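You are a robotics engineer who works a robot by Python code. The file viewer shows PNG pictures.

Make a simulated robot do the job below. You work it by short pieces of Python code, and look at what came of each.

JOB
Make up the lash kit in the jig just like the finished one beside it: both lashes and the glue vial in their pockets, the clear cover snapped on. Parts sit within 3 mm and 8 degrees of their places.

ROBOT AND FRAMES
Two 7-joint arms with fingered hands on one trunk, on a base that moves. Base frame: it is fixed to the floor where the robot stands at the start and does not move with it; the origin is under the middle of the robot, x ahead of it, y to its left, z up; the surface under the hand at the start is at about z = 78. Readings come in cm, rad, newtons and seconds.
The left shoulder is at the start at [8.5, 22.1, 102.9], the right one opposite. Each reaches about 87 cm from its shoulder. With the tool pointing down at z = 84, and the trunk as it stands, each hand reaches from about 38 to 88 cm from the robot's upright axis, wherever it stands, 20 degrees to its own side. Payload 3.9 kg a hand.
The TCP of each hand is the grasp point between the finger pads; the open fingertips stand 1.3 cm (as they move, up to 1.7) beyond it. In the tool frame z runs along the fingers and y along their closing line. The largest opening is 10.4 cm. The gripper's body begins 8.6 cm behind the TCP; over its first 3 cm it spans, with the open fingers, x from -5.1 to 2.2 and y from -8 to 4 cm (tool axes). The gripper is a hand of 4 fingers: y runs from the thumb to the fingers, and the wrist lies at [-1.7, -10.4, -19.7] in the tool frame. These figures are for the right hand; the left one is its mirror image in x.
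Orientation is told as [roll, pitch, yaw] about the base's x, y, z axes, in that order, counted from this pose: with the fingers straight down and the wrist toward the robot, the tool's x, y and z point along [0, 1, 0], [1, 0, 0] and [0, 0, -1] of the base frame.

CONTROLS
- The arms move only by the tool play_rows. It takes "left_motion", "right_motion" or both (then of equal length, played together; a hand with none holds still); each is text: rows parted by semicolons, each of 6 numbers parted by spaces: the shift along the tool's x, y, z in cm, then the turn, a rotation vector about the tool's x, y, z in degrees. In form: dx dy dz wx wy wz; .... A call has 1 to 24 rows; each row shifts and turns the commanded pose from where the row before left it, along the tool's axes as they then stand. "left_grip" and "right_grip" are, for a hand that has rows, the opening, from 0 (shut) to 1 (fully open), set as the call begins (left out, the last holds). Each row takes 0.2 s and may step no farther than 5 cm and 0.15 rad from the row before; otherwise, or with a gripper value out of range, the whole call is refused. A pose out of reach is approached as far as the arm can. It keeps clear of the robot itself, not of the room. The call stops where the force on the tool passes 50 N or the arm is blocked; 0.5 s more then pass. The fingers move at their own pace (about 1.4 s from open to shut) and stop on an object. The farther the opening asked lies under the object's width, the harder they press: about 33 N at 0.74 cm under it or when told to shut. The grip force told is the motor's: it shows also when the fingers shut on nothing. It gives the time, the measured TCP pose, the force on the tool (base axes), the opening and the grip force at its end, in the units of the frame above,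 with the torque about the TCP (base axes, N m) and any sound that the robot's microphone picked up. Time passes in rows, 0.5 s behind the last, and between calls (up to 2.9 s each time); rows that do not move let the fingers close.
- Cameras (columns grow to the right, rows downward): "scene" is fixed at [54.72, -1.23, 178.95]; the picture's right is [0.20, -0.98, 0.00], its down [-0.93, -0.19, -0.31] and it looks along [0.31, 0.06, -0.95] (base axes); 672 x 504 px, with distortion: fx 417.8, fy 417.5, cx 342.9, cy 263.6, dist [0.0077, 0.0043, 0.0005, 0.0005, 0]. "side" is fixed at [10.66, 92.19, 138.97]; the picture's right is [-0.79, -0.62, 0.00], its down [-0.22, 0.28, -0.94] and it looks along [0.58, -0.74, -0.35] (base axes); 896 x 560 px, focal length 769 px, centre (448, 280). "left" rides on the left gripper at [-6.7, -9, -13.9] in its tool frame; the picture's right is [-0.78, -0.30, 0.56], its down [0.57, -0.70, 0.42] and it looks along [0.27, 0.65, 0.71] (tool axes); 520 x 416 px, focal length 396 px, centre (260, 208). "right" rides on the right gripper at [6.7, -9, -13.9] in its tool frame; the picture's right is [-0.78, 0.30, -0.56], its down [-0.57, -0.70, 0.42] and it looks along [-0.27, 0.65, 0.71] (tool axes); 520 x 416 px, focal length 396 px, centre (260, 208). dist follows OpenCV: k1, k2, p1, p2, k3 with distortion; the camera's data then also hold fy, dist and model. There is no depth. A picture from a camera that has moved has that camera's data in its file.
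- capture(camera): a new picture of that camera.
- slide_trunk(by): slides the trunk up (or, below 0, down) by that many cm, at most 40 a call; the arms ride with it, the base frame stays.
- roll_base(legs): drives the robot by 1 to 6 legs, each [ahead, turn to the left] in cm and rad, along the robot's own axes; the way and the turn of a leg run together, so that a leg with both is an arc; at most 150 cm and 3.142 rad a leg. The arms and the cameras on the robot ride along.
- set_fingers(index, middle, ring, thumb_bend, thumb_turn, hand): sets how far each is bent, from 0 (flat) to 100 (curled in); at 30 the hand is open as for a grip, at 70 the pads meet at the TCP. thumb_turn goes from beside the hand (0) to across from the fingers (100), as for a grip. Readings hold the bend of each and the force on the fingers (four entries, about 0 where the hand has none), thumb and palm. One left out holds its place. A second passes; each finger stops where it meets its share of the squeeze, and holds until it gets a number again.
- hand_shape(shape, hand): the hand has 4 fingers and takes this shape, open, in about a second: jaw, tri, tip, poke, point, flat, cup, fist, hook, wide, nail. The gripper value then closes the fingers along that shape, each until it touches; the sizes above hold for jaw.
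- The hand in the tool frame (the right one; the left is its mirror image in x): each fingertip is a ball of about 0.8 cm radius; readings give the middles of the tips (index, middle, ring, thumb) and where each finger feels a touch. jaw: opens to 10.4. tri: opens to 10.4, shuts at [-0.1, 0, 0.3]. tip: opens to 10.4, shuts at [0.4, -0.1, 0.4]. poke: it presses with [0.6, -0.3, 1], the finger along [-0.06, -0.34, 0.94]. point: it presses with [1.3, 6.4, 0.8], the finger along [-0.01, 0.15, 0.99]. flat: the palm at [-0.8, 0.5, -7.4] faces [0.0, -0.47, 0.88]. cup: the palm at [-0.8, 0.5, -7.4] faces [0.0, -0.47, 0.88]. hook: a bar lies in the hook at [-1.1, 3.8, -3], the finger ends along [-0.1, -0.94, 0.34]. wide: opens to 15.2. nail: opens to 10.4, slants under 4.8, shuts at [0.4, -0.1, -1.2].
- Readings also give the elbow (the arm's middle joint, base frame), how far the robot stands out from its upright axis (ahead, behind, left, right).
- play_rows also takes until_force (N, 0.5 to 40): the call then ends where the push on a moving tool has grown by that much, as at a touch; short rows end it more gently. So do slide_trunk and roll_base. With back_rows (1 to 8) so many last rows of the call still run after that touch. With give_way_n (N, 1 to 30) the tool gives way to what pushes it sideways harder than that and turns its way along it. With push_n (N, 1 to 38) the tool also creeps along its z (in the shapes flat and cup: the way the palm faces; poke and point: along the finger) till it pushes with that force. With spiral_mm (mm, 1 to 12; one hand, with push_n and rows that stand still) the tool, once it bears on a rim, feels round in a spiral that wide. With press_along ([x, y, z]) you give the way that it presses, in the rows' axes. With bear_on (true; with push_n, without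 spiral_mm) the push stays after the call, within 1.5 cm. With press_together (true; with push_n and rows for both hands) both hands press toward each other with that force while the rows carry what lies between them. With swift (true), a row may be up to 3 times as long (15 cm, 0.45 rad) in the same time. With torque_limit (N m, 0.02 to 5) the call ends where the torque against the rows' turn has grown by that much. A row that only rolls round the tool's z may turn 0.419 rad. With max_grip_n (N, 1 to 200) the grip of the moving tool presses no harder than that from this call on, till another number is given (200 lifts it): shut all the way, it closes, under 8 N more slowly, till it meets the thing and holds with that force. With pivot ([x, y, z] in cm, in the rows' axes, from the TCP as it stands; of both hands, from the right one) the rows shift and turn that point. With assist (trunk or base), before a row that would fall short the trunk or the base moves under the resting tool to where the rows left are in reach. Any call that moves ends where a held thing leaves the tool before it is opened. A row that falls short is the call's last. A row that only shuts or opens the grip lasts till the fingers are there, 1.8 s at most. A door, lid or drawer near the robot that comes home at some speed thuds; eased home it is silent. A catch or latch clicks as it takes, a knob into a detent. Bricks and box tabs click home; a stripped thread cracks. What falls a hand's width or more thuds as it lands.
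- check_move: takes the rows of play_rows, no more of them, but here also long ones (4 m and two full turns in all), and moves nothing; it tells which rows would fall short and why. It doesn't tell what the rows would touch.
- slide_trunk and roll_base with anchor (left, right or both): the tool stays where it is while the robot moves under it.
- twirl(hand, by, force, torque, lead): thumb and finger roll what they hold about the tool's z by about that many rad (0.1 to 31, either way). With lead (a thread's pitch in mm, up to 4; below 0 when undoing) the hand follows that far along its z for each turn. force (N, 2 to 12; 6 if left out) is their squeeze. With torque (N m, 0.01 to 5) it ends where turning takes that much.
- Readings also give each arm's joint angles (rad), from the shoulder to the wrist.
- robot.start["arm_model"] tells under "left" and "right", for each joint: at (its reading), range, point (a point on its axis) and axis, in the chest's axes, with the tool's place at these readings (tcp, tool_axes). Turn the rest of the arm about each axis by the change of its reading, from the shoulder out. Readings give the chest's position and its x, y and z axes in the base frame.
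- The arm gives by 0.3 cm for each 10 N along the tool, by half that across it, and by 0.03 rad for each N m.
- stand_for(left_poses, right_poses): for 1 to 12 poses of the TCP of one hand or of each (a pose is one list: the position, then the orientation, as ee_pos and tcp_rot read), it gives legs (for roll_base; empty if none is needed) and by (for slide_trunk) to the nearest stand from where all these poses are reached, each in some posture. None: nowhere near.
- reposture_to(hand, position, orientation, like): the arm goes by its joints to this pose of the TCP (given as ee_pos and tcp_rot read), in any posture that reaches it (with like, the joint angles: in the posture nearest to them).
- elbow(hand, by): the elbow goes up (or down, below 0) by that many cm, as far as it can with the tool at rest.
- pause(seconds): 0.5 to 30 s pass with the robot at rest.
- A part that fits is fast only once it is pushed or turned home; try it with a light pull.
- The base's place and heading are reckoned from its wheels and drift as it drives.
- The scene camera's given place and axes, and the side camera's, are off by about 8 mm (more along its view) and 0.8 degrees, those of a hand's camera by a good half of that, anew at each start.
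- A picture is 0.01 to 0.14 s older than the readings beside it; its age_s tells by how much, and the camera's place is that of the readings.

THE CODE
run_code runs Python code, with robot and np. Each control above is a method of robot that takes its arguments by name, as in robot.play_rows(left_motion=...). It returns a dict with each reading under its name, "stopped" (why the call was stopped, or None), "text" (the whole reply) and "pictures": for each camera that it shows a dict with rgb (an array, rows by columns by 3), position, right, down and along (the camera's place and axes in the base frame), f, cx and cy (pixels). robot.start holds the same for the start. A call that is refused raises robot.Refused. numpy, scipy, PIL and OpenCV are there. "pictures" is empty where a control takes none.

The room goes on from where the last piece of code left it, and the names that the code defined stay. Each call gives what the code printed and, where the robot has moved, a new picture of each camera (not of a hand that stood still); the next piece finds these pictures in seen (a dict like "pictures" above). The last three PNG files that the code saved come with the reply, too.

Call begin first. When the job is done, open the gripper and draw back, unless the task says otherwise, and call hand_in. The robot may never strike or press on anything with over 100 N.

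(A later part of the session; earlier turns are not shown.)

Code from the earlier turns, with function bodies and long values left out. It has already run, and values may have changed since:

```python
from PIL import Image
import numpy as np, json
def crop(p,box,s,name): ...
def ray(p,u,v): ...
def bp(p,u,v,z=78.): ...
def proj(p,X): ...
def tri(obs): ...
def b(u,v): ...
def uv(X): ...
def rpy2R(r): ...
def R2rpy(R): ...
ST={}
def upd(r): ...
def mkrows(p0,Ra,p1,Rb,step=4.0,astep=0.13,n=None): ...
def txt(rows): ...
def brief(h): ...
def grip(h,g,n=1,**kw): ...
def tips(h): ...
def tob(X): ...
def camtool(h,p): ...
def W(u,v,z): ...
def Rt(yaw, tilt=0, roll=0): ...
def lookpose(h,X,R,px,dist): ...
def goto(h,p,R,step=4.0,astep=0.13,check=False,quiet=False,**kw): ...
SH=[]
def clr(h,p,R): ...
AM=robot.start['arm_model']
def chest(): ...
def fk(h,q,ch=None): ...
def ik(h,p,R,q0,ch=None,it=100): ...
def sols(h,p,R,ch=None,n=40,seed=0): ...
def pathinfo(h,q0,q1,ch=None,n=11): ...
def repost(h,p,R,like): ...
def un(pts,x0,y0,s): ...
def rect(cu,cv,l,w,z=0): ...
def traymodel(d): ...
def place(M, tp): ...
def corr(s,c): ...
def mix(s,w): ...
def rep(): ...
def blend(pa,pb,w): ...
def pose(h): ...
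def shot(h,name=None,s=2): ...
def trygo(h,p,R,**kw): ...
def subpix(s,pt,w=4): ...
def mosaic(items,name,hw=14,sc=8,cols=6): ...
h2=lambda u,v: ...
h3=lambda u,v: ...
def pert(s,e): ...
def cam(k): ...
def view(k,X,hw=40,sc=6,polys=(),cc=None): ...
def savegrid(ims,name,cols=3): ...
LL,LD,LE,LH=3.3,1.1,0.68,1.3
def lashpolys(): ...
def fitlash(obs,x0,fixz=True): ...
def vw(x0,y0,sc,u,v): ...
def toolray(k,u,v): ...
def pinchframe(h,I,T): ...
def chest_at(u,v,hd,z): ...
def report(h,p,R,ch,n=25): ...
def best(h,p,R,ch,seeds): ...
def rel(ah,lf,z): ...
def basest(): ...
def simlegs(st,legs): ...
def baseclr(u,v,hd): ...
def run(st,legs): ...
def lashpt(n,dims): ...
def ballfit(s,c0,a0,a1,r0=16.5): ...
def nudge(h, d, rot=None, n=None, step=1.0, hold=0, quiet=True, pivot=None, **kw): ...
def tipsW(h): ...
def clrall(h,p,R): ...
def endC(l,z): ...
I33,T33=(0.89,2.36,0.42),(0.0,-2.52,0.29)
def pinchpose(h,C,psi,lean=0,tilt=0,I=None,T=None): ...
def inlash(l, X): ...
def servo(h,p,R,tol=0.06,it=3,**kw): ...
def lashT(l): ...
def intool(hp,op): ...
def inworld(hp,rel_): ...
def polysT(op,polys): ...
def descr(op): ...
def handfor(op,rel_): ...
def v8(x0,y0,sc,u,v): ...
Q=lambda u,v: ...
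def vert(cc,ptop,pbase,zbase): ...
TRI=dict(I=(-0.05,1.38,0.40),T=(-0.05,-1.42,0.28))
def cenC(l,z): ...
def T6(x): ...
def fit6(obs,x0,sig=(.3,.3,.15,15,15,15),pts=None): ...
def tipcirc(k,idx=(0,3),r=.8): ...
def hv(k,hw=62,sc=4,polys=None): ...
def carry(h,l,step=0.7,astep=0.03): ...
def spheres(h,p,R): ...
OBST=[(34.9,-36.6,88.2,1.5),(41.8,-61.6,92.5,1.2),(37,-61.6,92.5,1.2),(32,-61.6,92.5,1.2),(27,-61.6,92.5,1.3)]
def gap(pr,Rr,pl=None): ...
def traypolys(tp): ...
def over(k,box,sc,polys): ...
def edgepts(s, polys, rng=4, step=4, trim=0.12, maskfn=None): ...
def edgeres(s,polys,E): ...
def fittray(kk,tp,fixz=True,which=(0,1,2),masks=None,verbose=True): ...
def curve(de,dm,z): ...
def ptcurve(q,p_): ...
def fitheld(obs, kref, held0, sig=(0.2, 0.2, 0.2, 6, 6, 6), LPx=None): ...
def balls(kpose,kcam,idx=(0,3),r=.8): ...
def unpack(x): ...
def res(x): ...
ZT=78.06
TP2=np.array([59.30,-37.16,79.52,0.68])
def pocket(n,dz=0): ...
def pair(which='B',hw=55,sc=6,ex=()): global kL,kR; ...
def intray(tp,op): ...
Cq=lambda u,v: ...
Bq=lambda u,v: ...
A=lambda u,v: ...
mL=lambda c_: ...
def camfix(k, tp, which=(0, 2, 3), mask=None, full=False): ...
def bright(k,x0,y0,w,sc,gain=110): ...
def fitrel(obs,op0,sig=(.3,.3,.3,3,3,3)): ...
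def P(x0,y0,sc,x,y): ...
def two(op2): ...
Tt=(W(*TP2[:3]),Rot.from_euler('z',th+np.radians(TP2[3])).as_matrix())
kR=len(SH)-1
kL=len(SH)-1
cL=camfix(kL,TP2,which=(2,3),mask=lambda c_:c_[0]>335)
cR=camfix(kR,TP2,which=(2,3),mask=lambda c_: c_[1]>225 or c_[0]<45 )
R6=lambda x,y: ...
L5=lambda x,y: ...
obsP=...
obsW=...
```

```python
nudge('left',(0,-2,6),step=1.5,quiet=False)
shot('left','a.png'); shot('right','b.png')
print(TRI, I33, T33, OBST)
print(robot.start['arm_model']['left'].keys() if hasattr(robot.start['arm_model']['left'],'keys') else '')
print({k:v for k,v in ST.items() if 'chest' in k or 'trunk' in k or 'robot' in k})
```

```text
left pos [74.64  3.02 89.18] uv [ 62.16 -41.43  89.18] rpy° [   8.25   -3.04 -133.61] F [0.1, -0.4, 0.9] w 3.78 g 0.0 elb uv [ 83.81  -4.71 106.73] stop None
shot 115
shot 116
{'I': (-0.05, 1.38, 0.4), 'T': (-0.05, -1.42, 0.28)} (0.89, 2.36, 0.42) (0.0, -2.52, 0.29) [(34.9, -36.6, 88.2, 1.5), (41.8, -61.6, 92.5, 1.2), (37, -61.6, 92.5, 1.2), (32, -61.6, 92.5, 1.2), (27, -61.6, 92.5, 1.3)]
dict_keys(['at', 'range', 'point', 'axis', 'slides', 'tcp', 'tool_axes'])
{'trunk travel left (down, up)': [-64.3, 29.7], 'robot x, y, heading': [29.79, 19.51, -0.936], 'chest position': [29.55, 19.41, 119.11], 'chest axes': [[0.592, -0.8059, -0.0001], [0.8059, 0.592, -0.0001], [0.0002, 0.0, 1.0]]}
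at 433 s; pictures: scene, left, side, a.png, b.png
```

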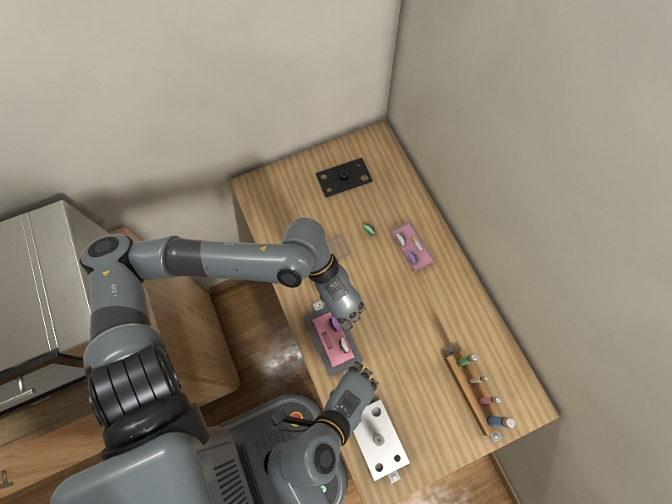

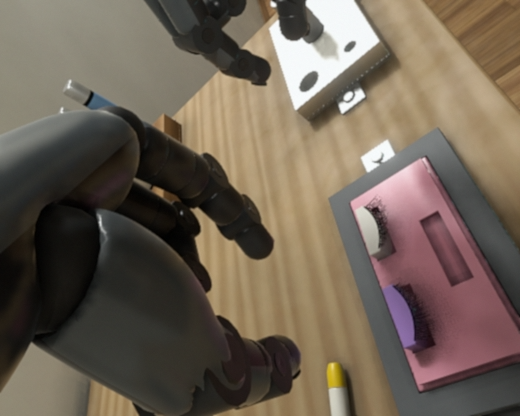

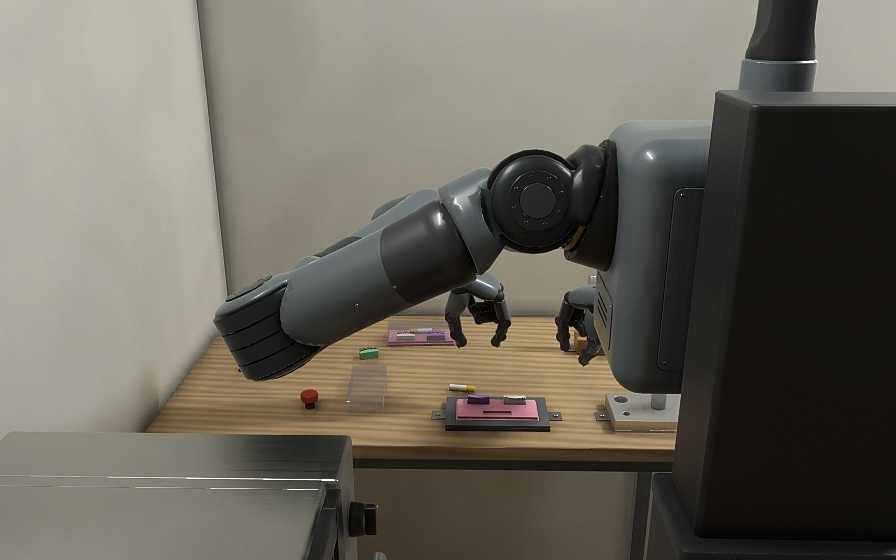

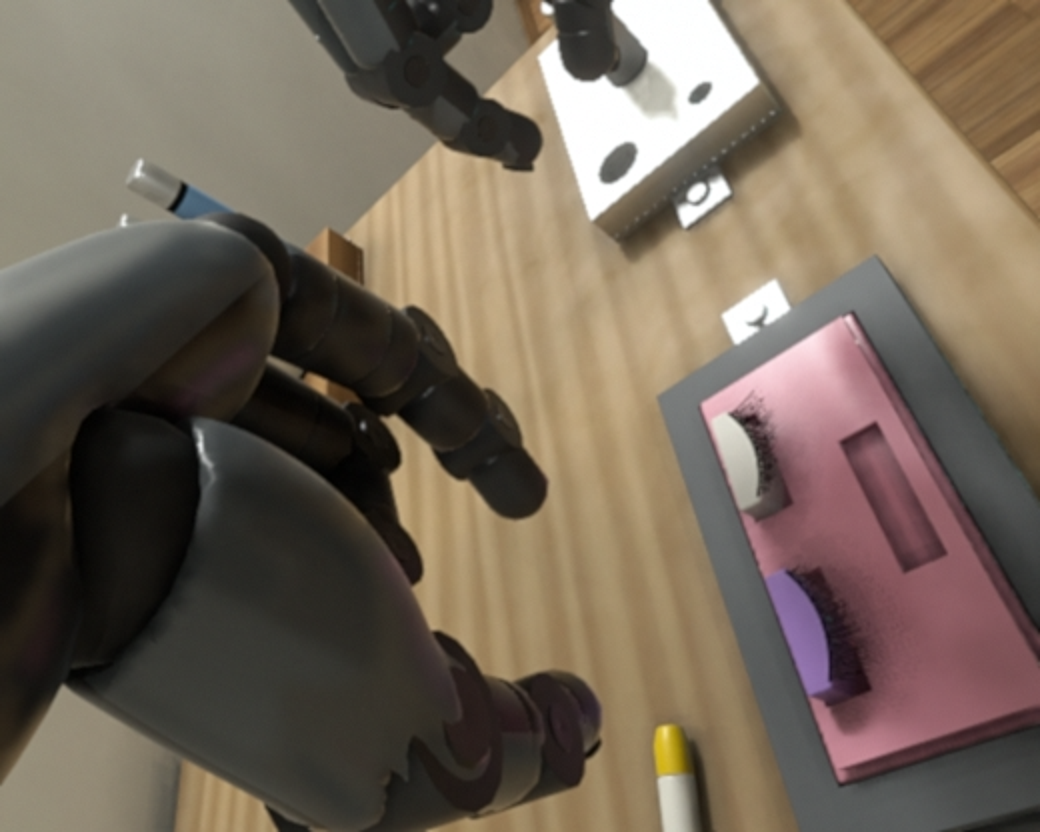

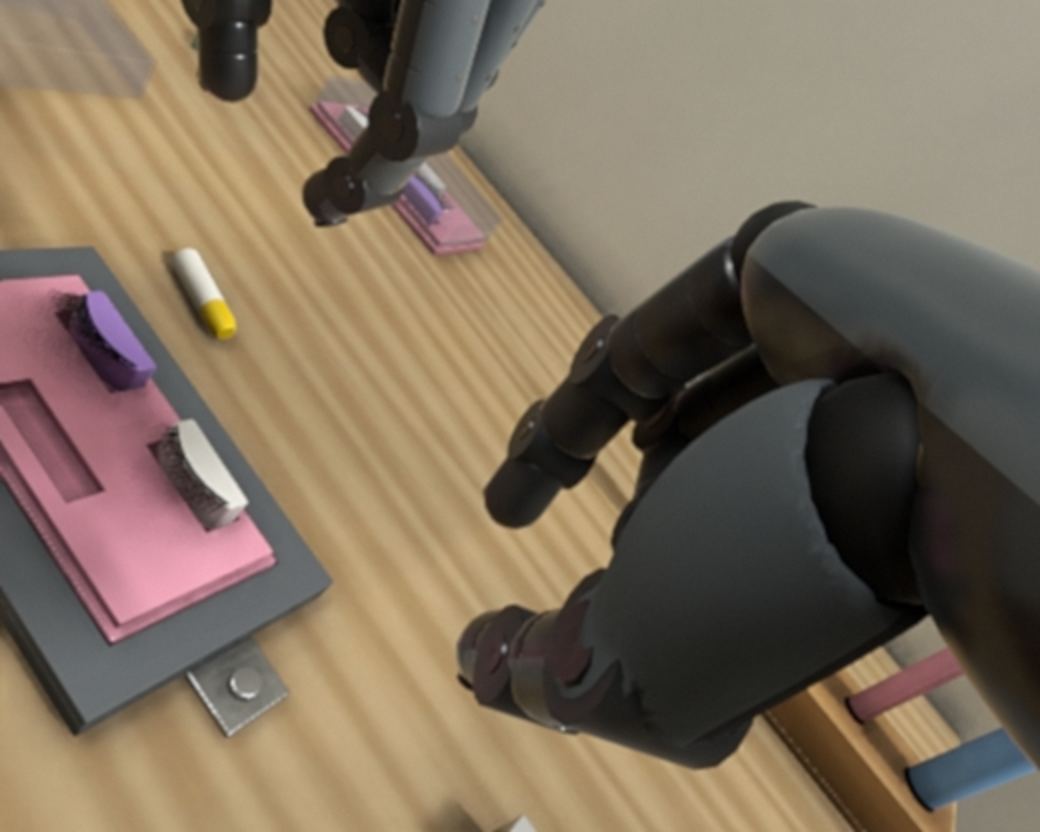

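```python
c0,A0=chest()
for h in('left','right'):
  for dz in((0,10,20) if h=='left' else (0,-8)):
    ch=(c0+[0,0,dz],A0)
    for nm,X,yaw in(('vial',W(64.4,-45.3,78.3),-90),('G',W(59.3,-35.64,79.7),-90),('G+5',W(59.3,-35.64,85),-90)):
        print(h,dz,nm); report(h,X,Rt(yaw,0),ch)
print(AM['left']['range'], AM['right']['range'])
```

```text
left 0 vial
   clear left wall 41.0 back wall 27.3 n 13
      [-0.31 -0.07  0.01  2.18  0.04 -1.25 -0.14] margin 0.33 elb [55.51 -2.53 90.71]
      [-0.29  0.95 -0.07  2.06 -2.52  0.94 -2.71] margin 0.29 elb [ 81.04  -4.15 102.38]
left 0 G
   clear left wall 46.1 back wall 36.9 n 9
      [ 2.7   2.42  2.41  2.37 -0.29 -0.84  1.47] margin 0.14 elb [ 83.86  -4.13 114.54]
      [-0.65  0.63  0.05  2.4  -2.72  1.03 -2.86] margin 0.11 elb [73.59  6.96 99.91]
left 0 G+5
   clear left wall 46.1 back wall 36.9 n 0
left 10 vial
   clear left wall 41.0 back wall 27.3 n 13
      [ 0.26  1.29 -1.26  1.9  -0.17 -0.63  1.69] margin 0.61 elb [ 84.39 -14.44 119.16]
      [-0.21  0.9  -0.3   1.82 -2.66  0.71 -2.66] margin 0.21 elb [ 79.72  -5.71 110.4 ]
left 10 G
   clear left wall 46.1 back wall 36.9 n 9
      [-0.55  0.75 -0.56  2.14 -0.25 -0.78  0.93] margin 0.37 elb [ 75.36   4.52 109.79]
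left 10 G+5
   clear left wall 46.1 back wall 36.9 n 12
      [-0.45  1.12 -0.67  2.32 -0.23 -0.88  1.25] margin 0.19 elb [ 82.44  -0.5  116.02]
      [-0.65  0.56 -0.02  2.28 -2.79  0.92 -2.92] margin 0.08 elb [ 71.65   7.42 108.8 ]
left 20 vial
   clear left wall 41.0 back wall 27.3 n 14
      [ 0.19  1.   -1.24  1.49 -0.39 -0.49  1.78] margin 1.02 elb [ 80.35 -14.32 121.81]
      [-0.13  0.72 -0.4   1.47 -2.73  0.49 -2.75] margin 0.13 elb [ 75.92  -7.45 116.53]
left 20 G
   clear left wall 46.1 back wall 36.9 n 7
      [ 0.08  1.08 -1.34  1.75 -0.58 -0.72  1.93] margin 0.77 elb [ 81.73 -11.12 123.01]
left 20 G+5
   clear left wall 46.1 back wall 36.9 n 7
      [ 0.11  1.22 -1.35  1.97 -0.49 -0.79  1.87] margin 0.55 elb [ 83.75 -11.35 126.59]
right 0 vial
   clear left wall 39.2 back wall 27.3 n 1
      [ 1.17 -0.33 -1.26  0.86 -2.78  1.36 -1.65] margin 0.08 elb [ 29.67 -30.96 107.33]
right 0 G
   clear left wall 44.3 back wall 36.9 n 2
      [ 0.32 -0.27 -1.06  1.56  2.69  1.65 -2.05] margin 0.13 elb [ 23.89 -17.87  93.6 ]
right 0 G+5
   clear left wall 44.3 back wall 36.9 n 3
      [ 1.1  -0.12 -1.28  1.51 -2.78  1.77 -1.51] margin 0.09 elb [ 24.06 -33.45 105.75]
right -8 vial
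   clear left wall 39.2 back wall 27.3 n 2
      [ 1.22 -0.25 -1.12  1.06 -2.77  1.55 -1.71] margin 0.09 elb [ 28.33 -32.86 100.91]
right -8 G
   clear left wall 44.3 back wall 36.9 n 4
      [ 1.1  -0.12 -1.22  1.55 -2.79  1.83 -1.55] margin 0.07 elb [ 24.09 -33.53  97.9 ]
right -8 G+5
   clear left wall 44.3 back wall 36.9 n 3
      [ 2.72 -0.19 -2.02  1.5  -1.05  0.76 -1.21] margin 0.21 elb [ 35.94 -20.5  130.82]
[[-1.15192, 2.96706], [-0.40143, 2.56563], [-2.56563, 2.56563], [0.03491, 2.51327], [-2.86234, 2.86234], [-2.00713, 2.00713], [-3.00197, 3.00197]] [[-1.15192, 2.96706], [-0.40143, 2.56563], [-2.56563, 2.56563], [0.03491, 2.51327], [-2.86234, 2.86234], [-2.00713, 2.00713], [-3.00197, 3.00197]]
at 433 s; pictures: none, as the robot has not moved
```

```python
ok=trygo('right',W(42,-42,99),Rt(-60,15))
if ok and not ST['stopped']:
    r=upd(robot.slide_trunk(by=17)); print(r['stopped']); brief('left'); brief('right'); print(chest()[0])
    p=W(64,-45,92); R=Rt(-90,0)
    print(robot.check_move(left_motion=txt(mkrows(*pose('left'),p,R)))['text'])
    print(gap(*pose('right'),(p,R)))
```

```text
right pos [58.72 -9.19 98.98] uv [ 42.1  -41.95  98.98] rpy° [  0.23 -14.84 -23.89] F [0.0, -0.1, -0.4] w 2.02 g 0.0 elb uv [  4.76 -24.51  95.94] stop None
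None
left pos [ 74.55   2.93 106.23] uv [ 62.03 -41.45 106.23] rpy° [   8.31   -2.98 -133.56] F [0.7, 1.0, 0.0] w 3.78 g 0.0 elb uv [ 83.79  -4.71 123.79] stop None
right pos [ 58.74  -9.13 115.97] uv [ 42.16 -41.91 115.97] rpy° [  0.11 -14.84 -23.89] F [-0.2, 0.7, -0.5] w 2.02 g 0.1 elb uv [  4.97 -24.76 112.26] stop None
[ 29.62  19.34 135.8 ]
every row is in reach
left fingertips at the last pose, as now bent (base frame): [[79.0, -1.3, 91.6], [78.9, 2.2, 96.6], [80.2, 3.6, 97.4], [76.7, 3.4, 91.7]]
hands 15.0 obst 25.0 low 114.0
at 437 s; pictures: scene, right, left, side
```

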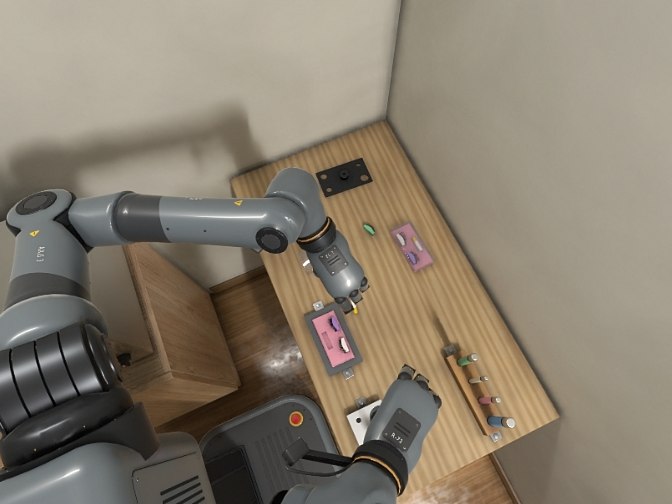

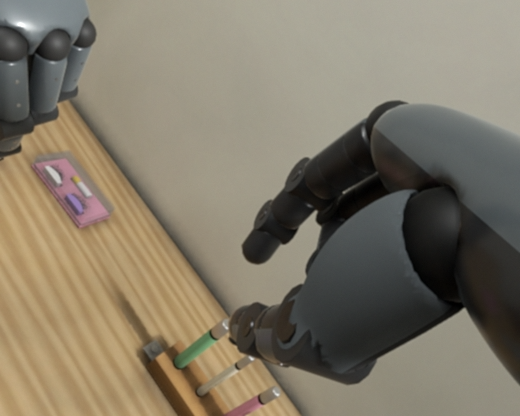

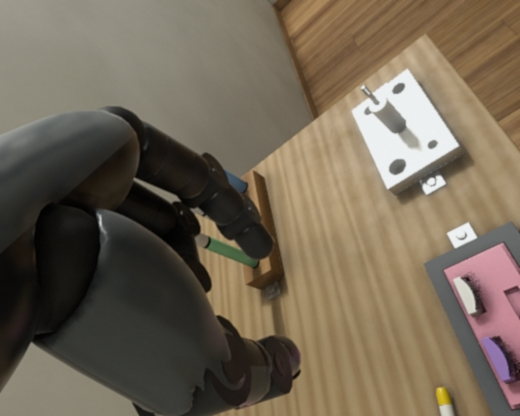

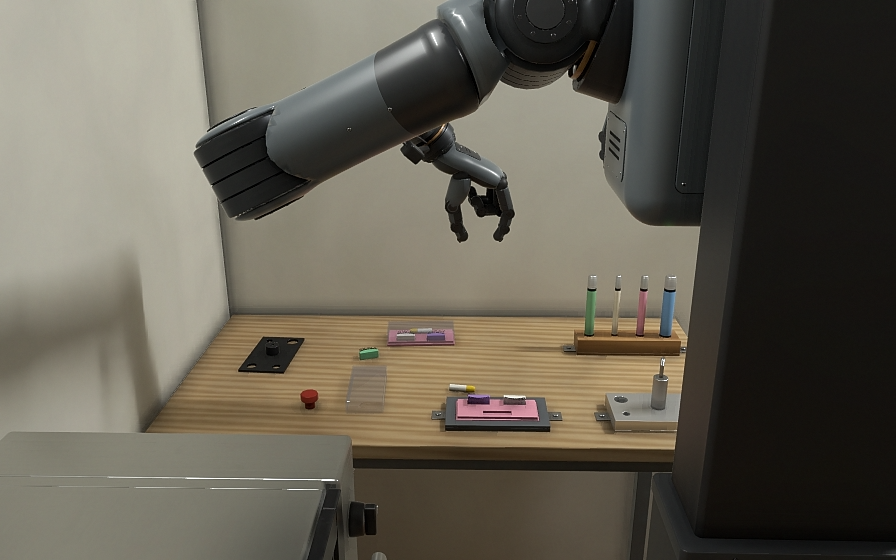

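```python
r=upd(robot.hand_shape(shape='nail',hand='left'))
NAIL={}
ims=[]
for g in (0.3,0.2,0.1,0.0):
    grip('left',g,2); upd(robot.pause(seconds=0.6)); NAIL[g]=(ST['left_width'],np.array(ST['left_fingertips']),ST['left_bend']); print(g,NAIL[g][0],ST['left_fingertips'],ST['left_bend'])
    s=robot.capture(camera='side')['pictures']['side']; ims.append(np.array(Image.fromarray(np.asarray(s['rgb']).astype(np.uint8)).crop((430,160,530,260)).resize((600,600),Image.BICUBIC)))
    if g==0.2: shot('left','b.png')
savegrid(ims,'a.png',2)
```

```text
0.3 3.19 [[-0.83, 2.34, -1.29], [1.09, -0.41, -4.57], [2.99, -0.66, -5.37], [-0.1, -2.44, -1.34]] [70.0, 93.0, 95.0, 50.0, 100.0]
0.2 2.19 [[-0.92, 1.77, -1.16], [1.15, -0.26, -4.6], [2.99, -0.66, -5.37], [-0.12, -1.89, -1.34]] [72.0, 93.0, 95.0, 50.0, 100.0]
shot 117
0.1 1.05 [[-0.78, 1.17, -1.28], [1.15, -0.26, -4.6], [2.99, -0.66, -5.37], [-0.11, -1.37, -1.33]] [74.0, 93.0, 95.0, 50.0, 100.0]
0.0 0.01 [[-0.76, 0.46, -1.27], [1.07, -0.33, -5.08], [3.02, -0.61, -5.83], [-0.07, -0.67, -1.22]] [76.0, 96.0, 98.0, 55.0, 100.0]
at 447 s; pictures: scene, left, side, b.png, a.png
```

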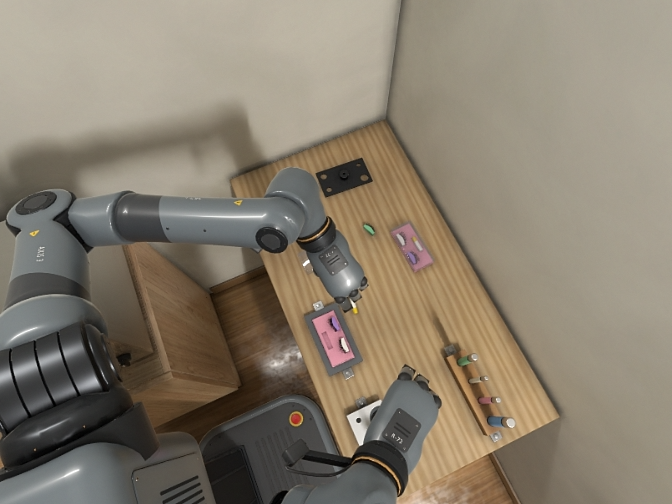

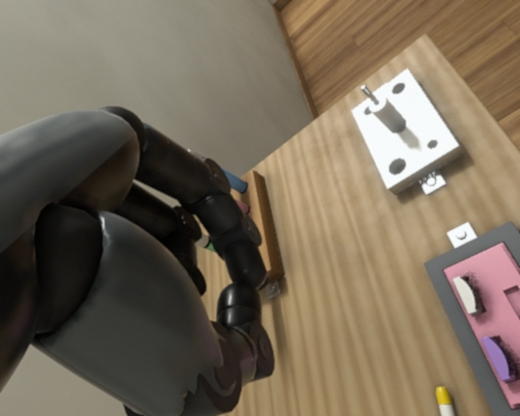

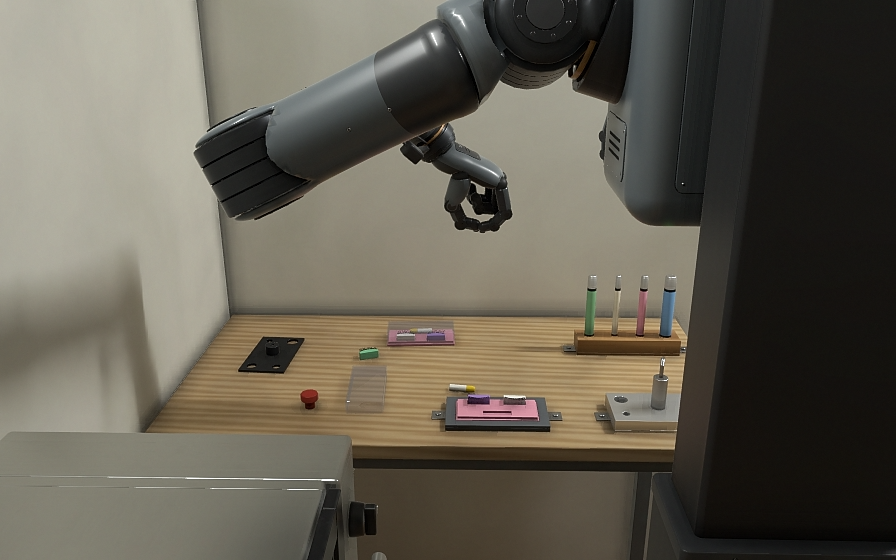

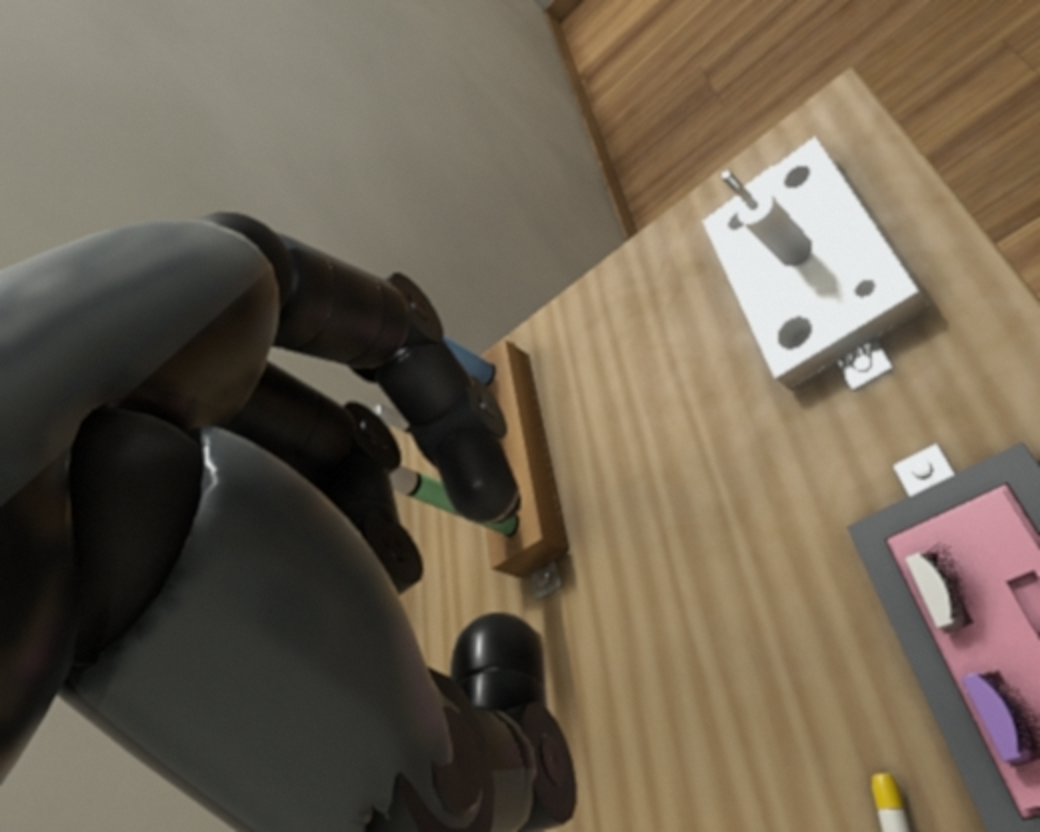

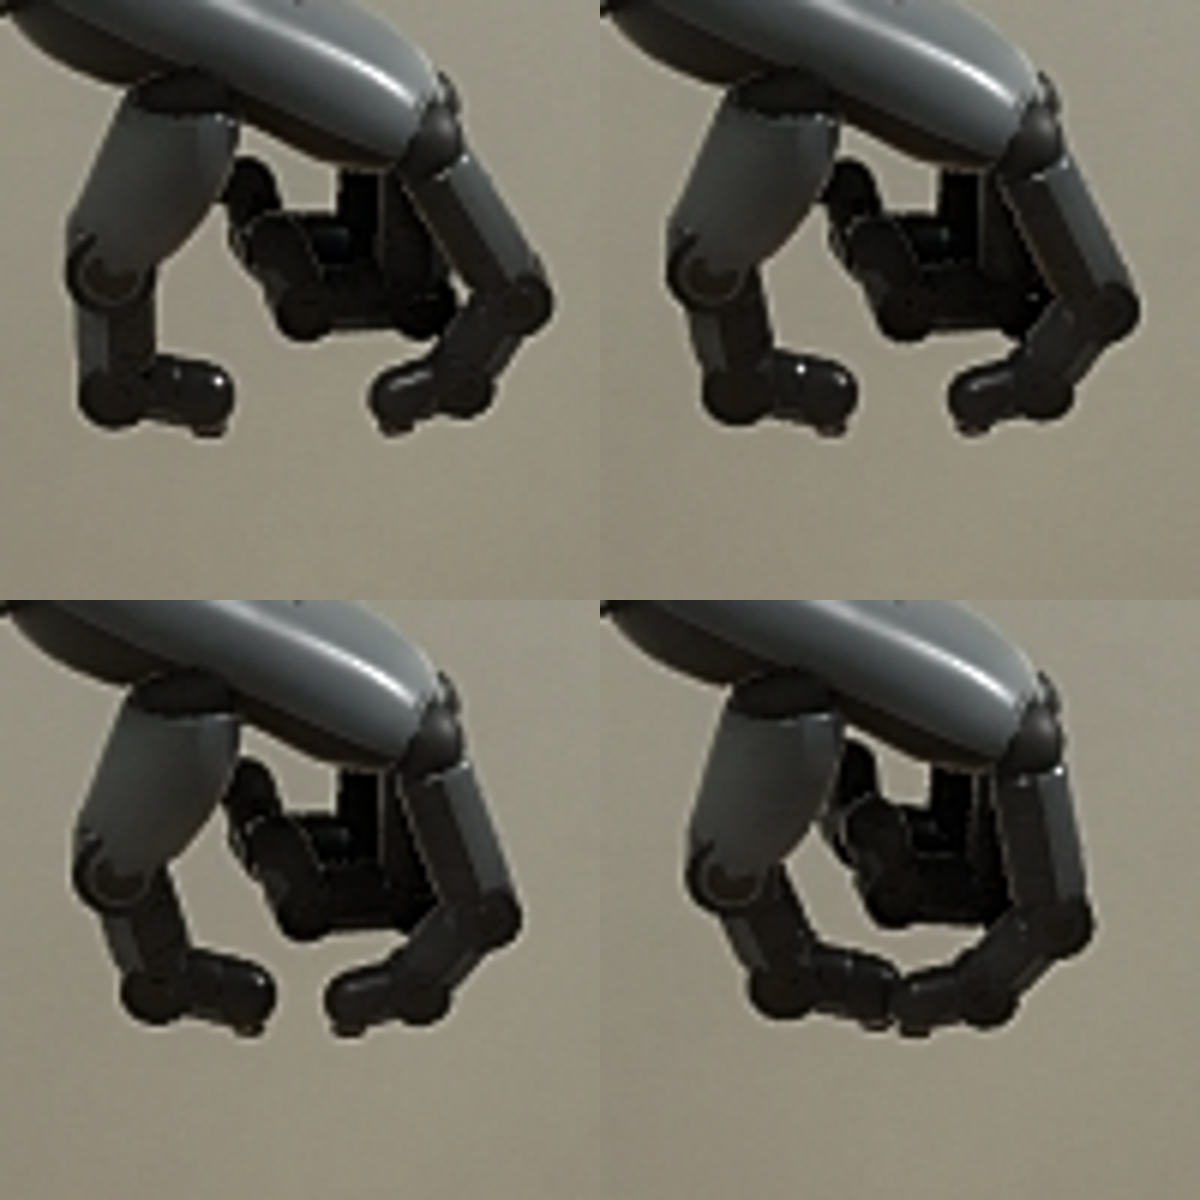

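```python
r=upd(robot.hand_shape(shape='tip',hand='left'))
TIPG={}
ims=[]
for g in (0.45,0.2,0.1,0.0):
    grip('left',g,2); upd(robot.pause(seconds=0.6)); TIPG[g]=(ST['left_width'],np.array(ST['left_fingertips']),ST['left_bend']); print(g,TIPG[g][0],ST['left_fingertips'],ST['left_bend'])
    s=robot.capture(camera='side')['pictures']['side']; ims.append(np.array(Image.fromarray(np.asarray(s['rgb']).astype(np.uint8)).crop((440,180,520,260)).resize((640,640),Image.BICUBIC)))
savegrid(ims,'a.png',2)
```

```text
0.45 4.72 [[-0.89, 3.01, 0.39], [1.11, -0.35, -4.58], [3.03, -0.68, -5.42], [0.0, -3.16, 0.36]] [53.0, 93.0, 95.0, 52.0, 100.0]
0.2 2.29 [[-0.8, 1.84, 0.38], [1.08, -0.42, -4.67], [3.03, -0.68, -5.42], [-0.09, -1.91, 0.28]] [62.0, 93.0, 95.0, 61.0, 100.0]
0.1 1.18 [[-0.81, 1.2, 0.39], [1.06, -0.22, -4.62], [3.03, -0.68, -5.42], [0.04, -1.44, 0.33]] [67.0, 93.0, 95.0, 66.0, 100.0]
0.0 0.01 [[-0.71, 0.55, 0.46], [1.16, -0.32, -5.06], [3.03, -0.61, -5.77], [0.01, -0.61, 0.25]] [69.0, 96.0, 98.0, 70.0, 100.0]
at 456 s; pictures: scene, side, a.png
```

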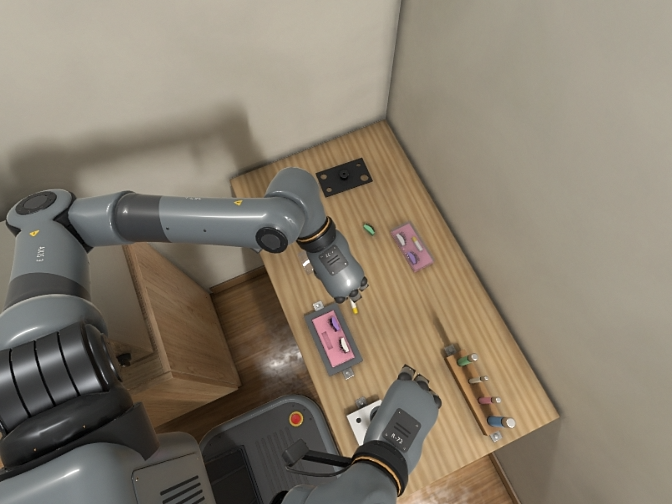

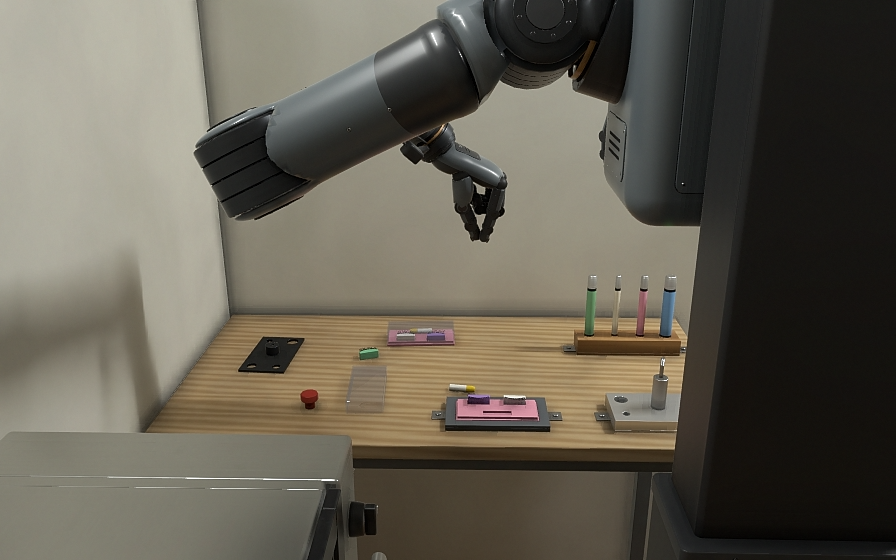

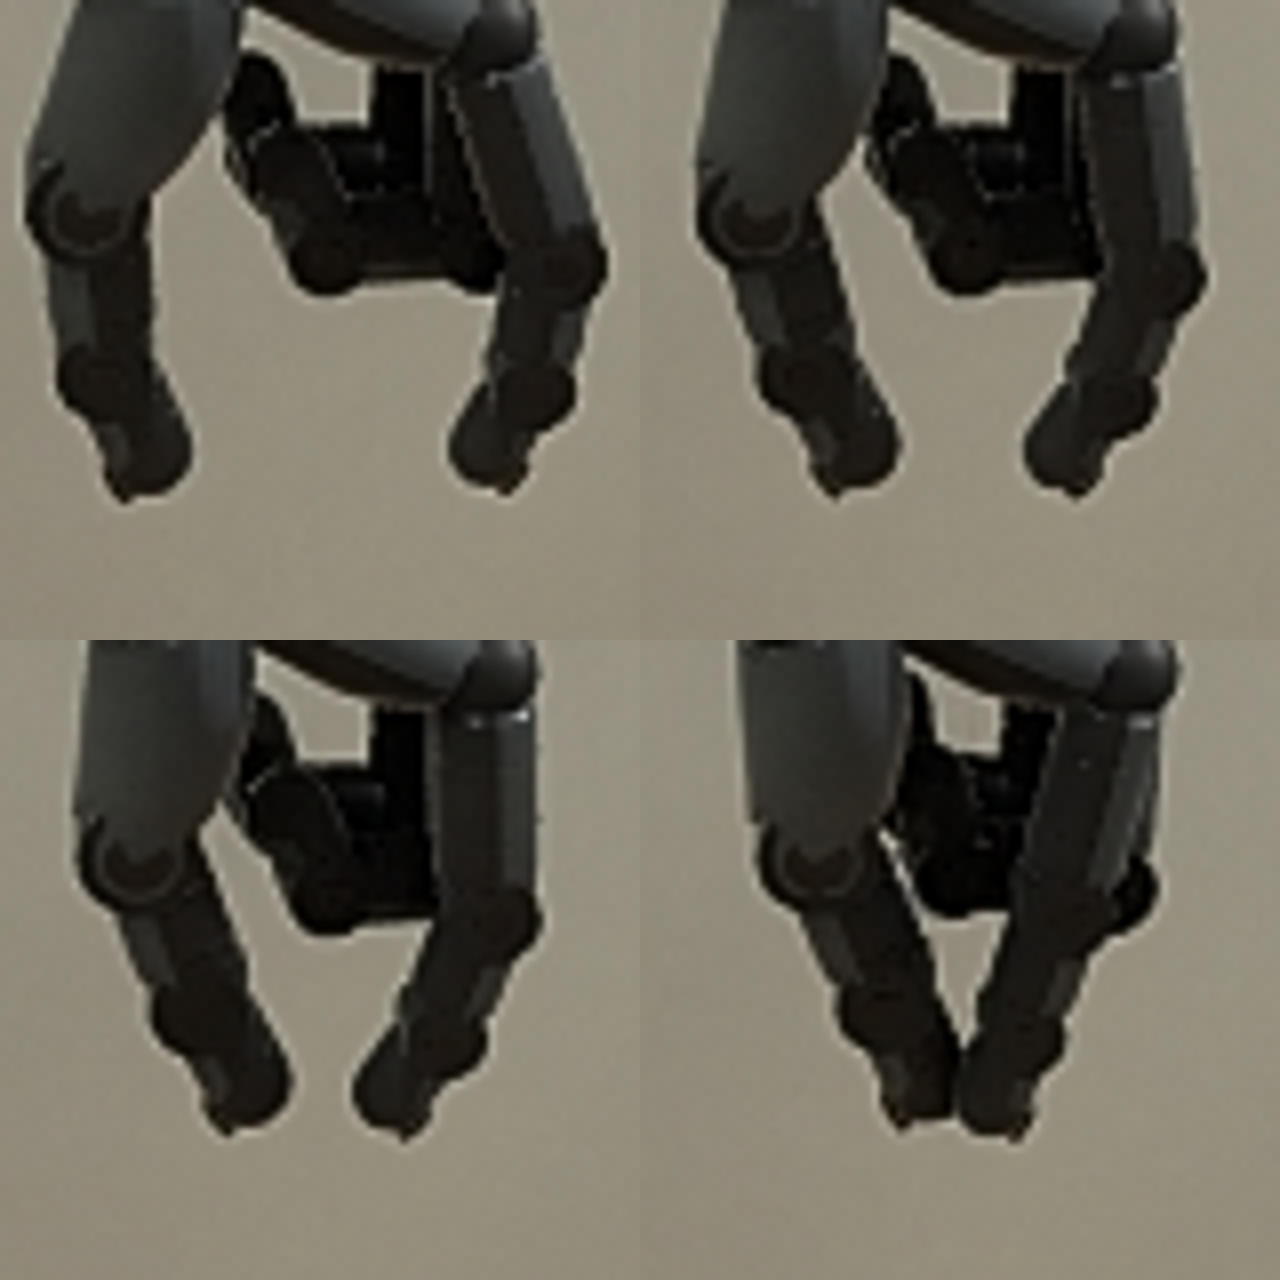

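```python
IV=(0.77,0.95,0.42); TV=(-0.02,-1.12,0.29)
grip('left',0.2,1)
p,R=pinchpose('left',W(64.4,-45.3,ZT+7),-90,0,0,I=IV,T=TV); print(uv(p),np.degrees(R2rpy(R)))
for nm,X in(('vial',W(64.4,-45.3,ZT+1)),('G',W(59.3,-35.64,80.5)),('G+4',W(59.3,-35.64,84.5))):
    report('left',*pinchpose('left',X,-90,0,0,I=IV,T=TV),chest())
print(gap(*pose('right'),(p,R)))
ok=trygo('left',p+[0,0,6],R)
if ok and not ST['stopped']: trygo('left',p,R,step=2)
print(ST['left_joint angles'])
shot('left','a.png')
```

```text
[ 64.78 -45.23  85.41] [ -1.2   -3.14 -33.08]
   clear left wall 42.0 back wall 27.3 n 8
      [ 0.14  1.04 -1.19  1.71 -0.3  -0.86  1.96] margin 0.81 elb [ 81.13 -13.18 119.23]
   clear left wall 47.1 back wall 37.0 n 7
      [-0.41  0.76 -0.77  1.9  -0.6  -0.91  1.63] margin 0.62 elb [ 75.55   1.16 114.91]
   clear left wall 47.1 back wall 37.0 n 6
      [-0.66  0.35 -0.46  2.03 -0.58 -0.82  1.07] margin 0.49 elb [ 64.74   8.41 112.86]
hands 16.7 obst 25.1 low 114.0
left pos [79.06  1.36 91.37] uv [ 64.76 -45.37  91.37] rpy° [ -1.32  -3.15 -33.06] F [0.7, -0.3, -0.1] w 2.02 g 0.0 elb uv [ 62.93   0.42 108.89] stop None
left pos [78.9   1.57 85.24] uv [ 64.75 -45.11  85.24] rpy° [ -1.2   -3.09 -33.29] F [-0.4, 0.0, 0.3] w 2.02 g 0.1 elb uv [ 62.92   0.85 108.97] stop None
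[-0.398, 0.22, -0.248, 1.873, -0.305, -0.859, 0.735]
shot 118
at 464 s; pictures: scene, left, side, a.png
```

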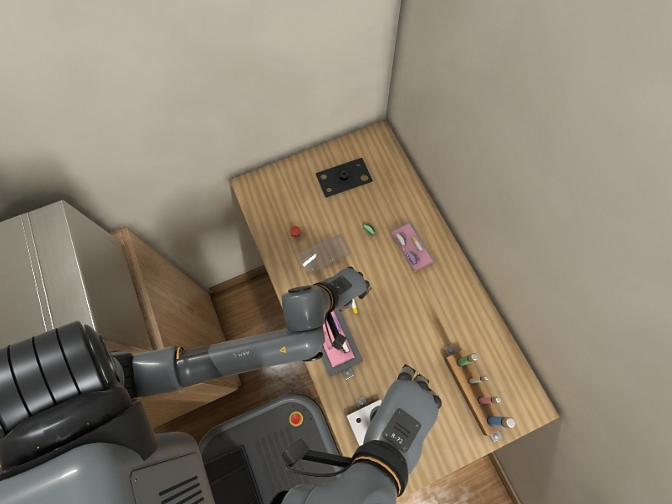

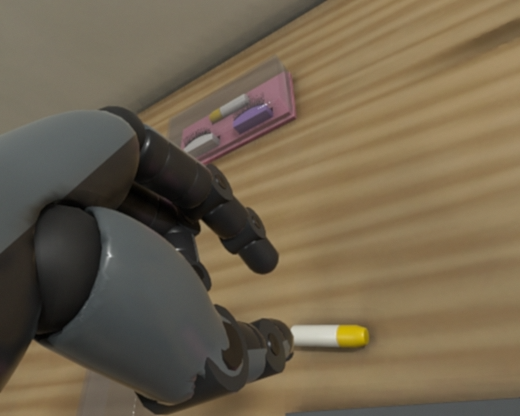

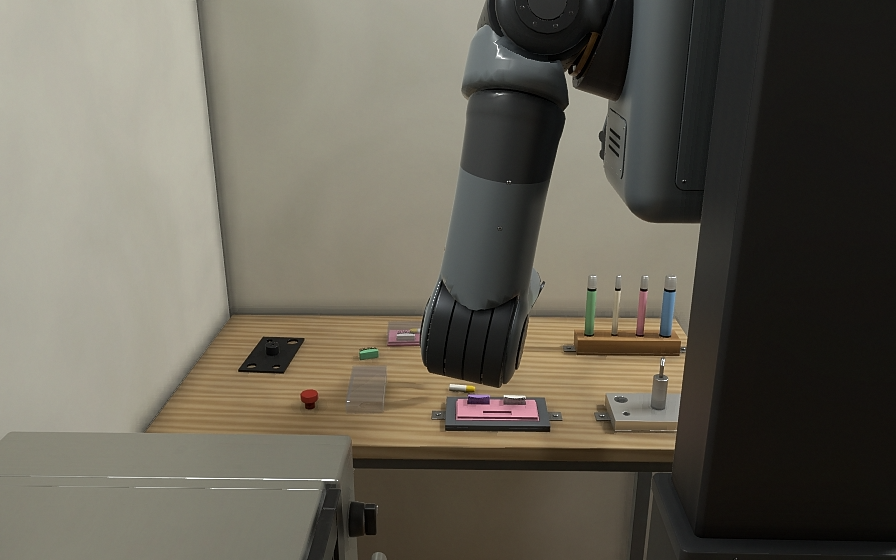

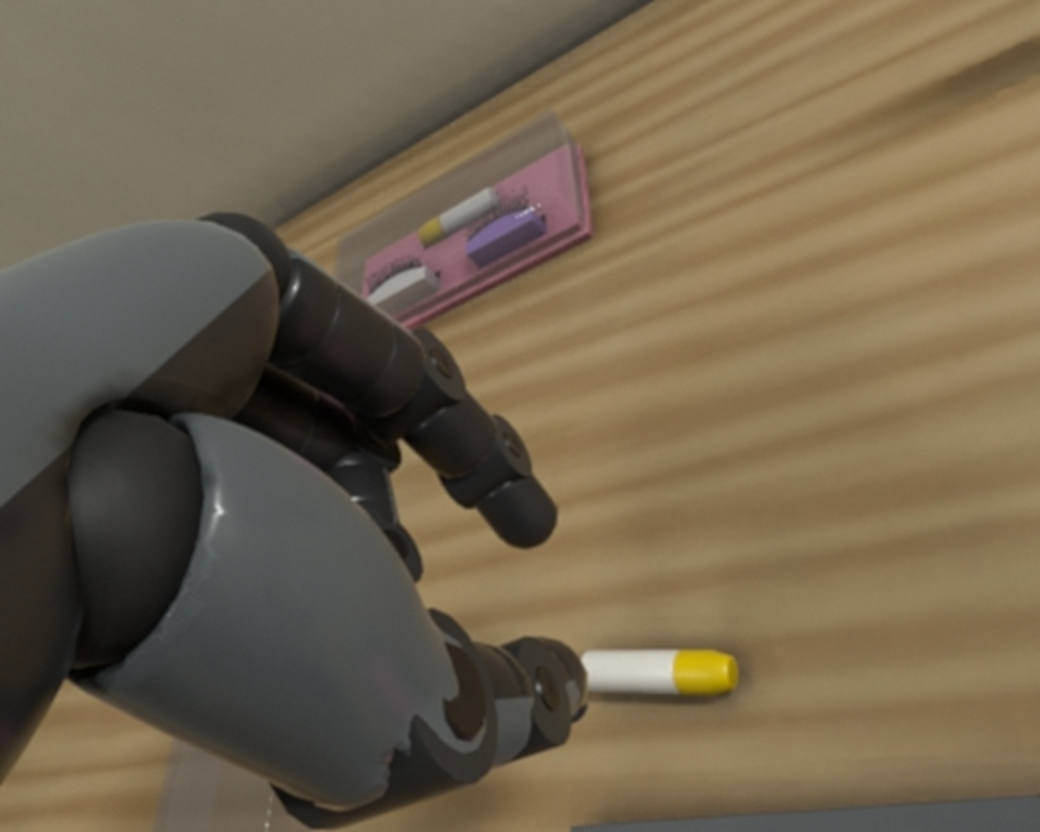

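```python
X=W(64.4,-45.3,ZT+.5)
savegrid([view(k,X,50,5) for k in(118,116,115,102,64,65)],'a.png',3)
```

```text
view 118 282 281 5
view 116 55 99 5
view 115 285 345 5
view 102 269 328 5
view 64 370 163 5
view 65 374 267 5
at 464 s; pictures: a.png
```

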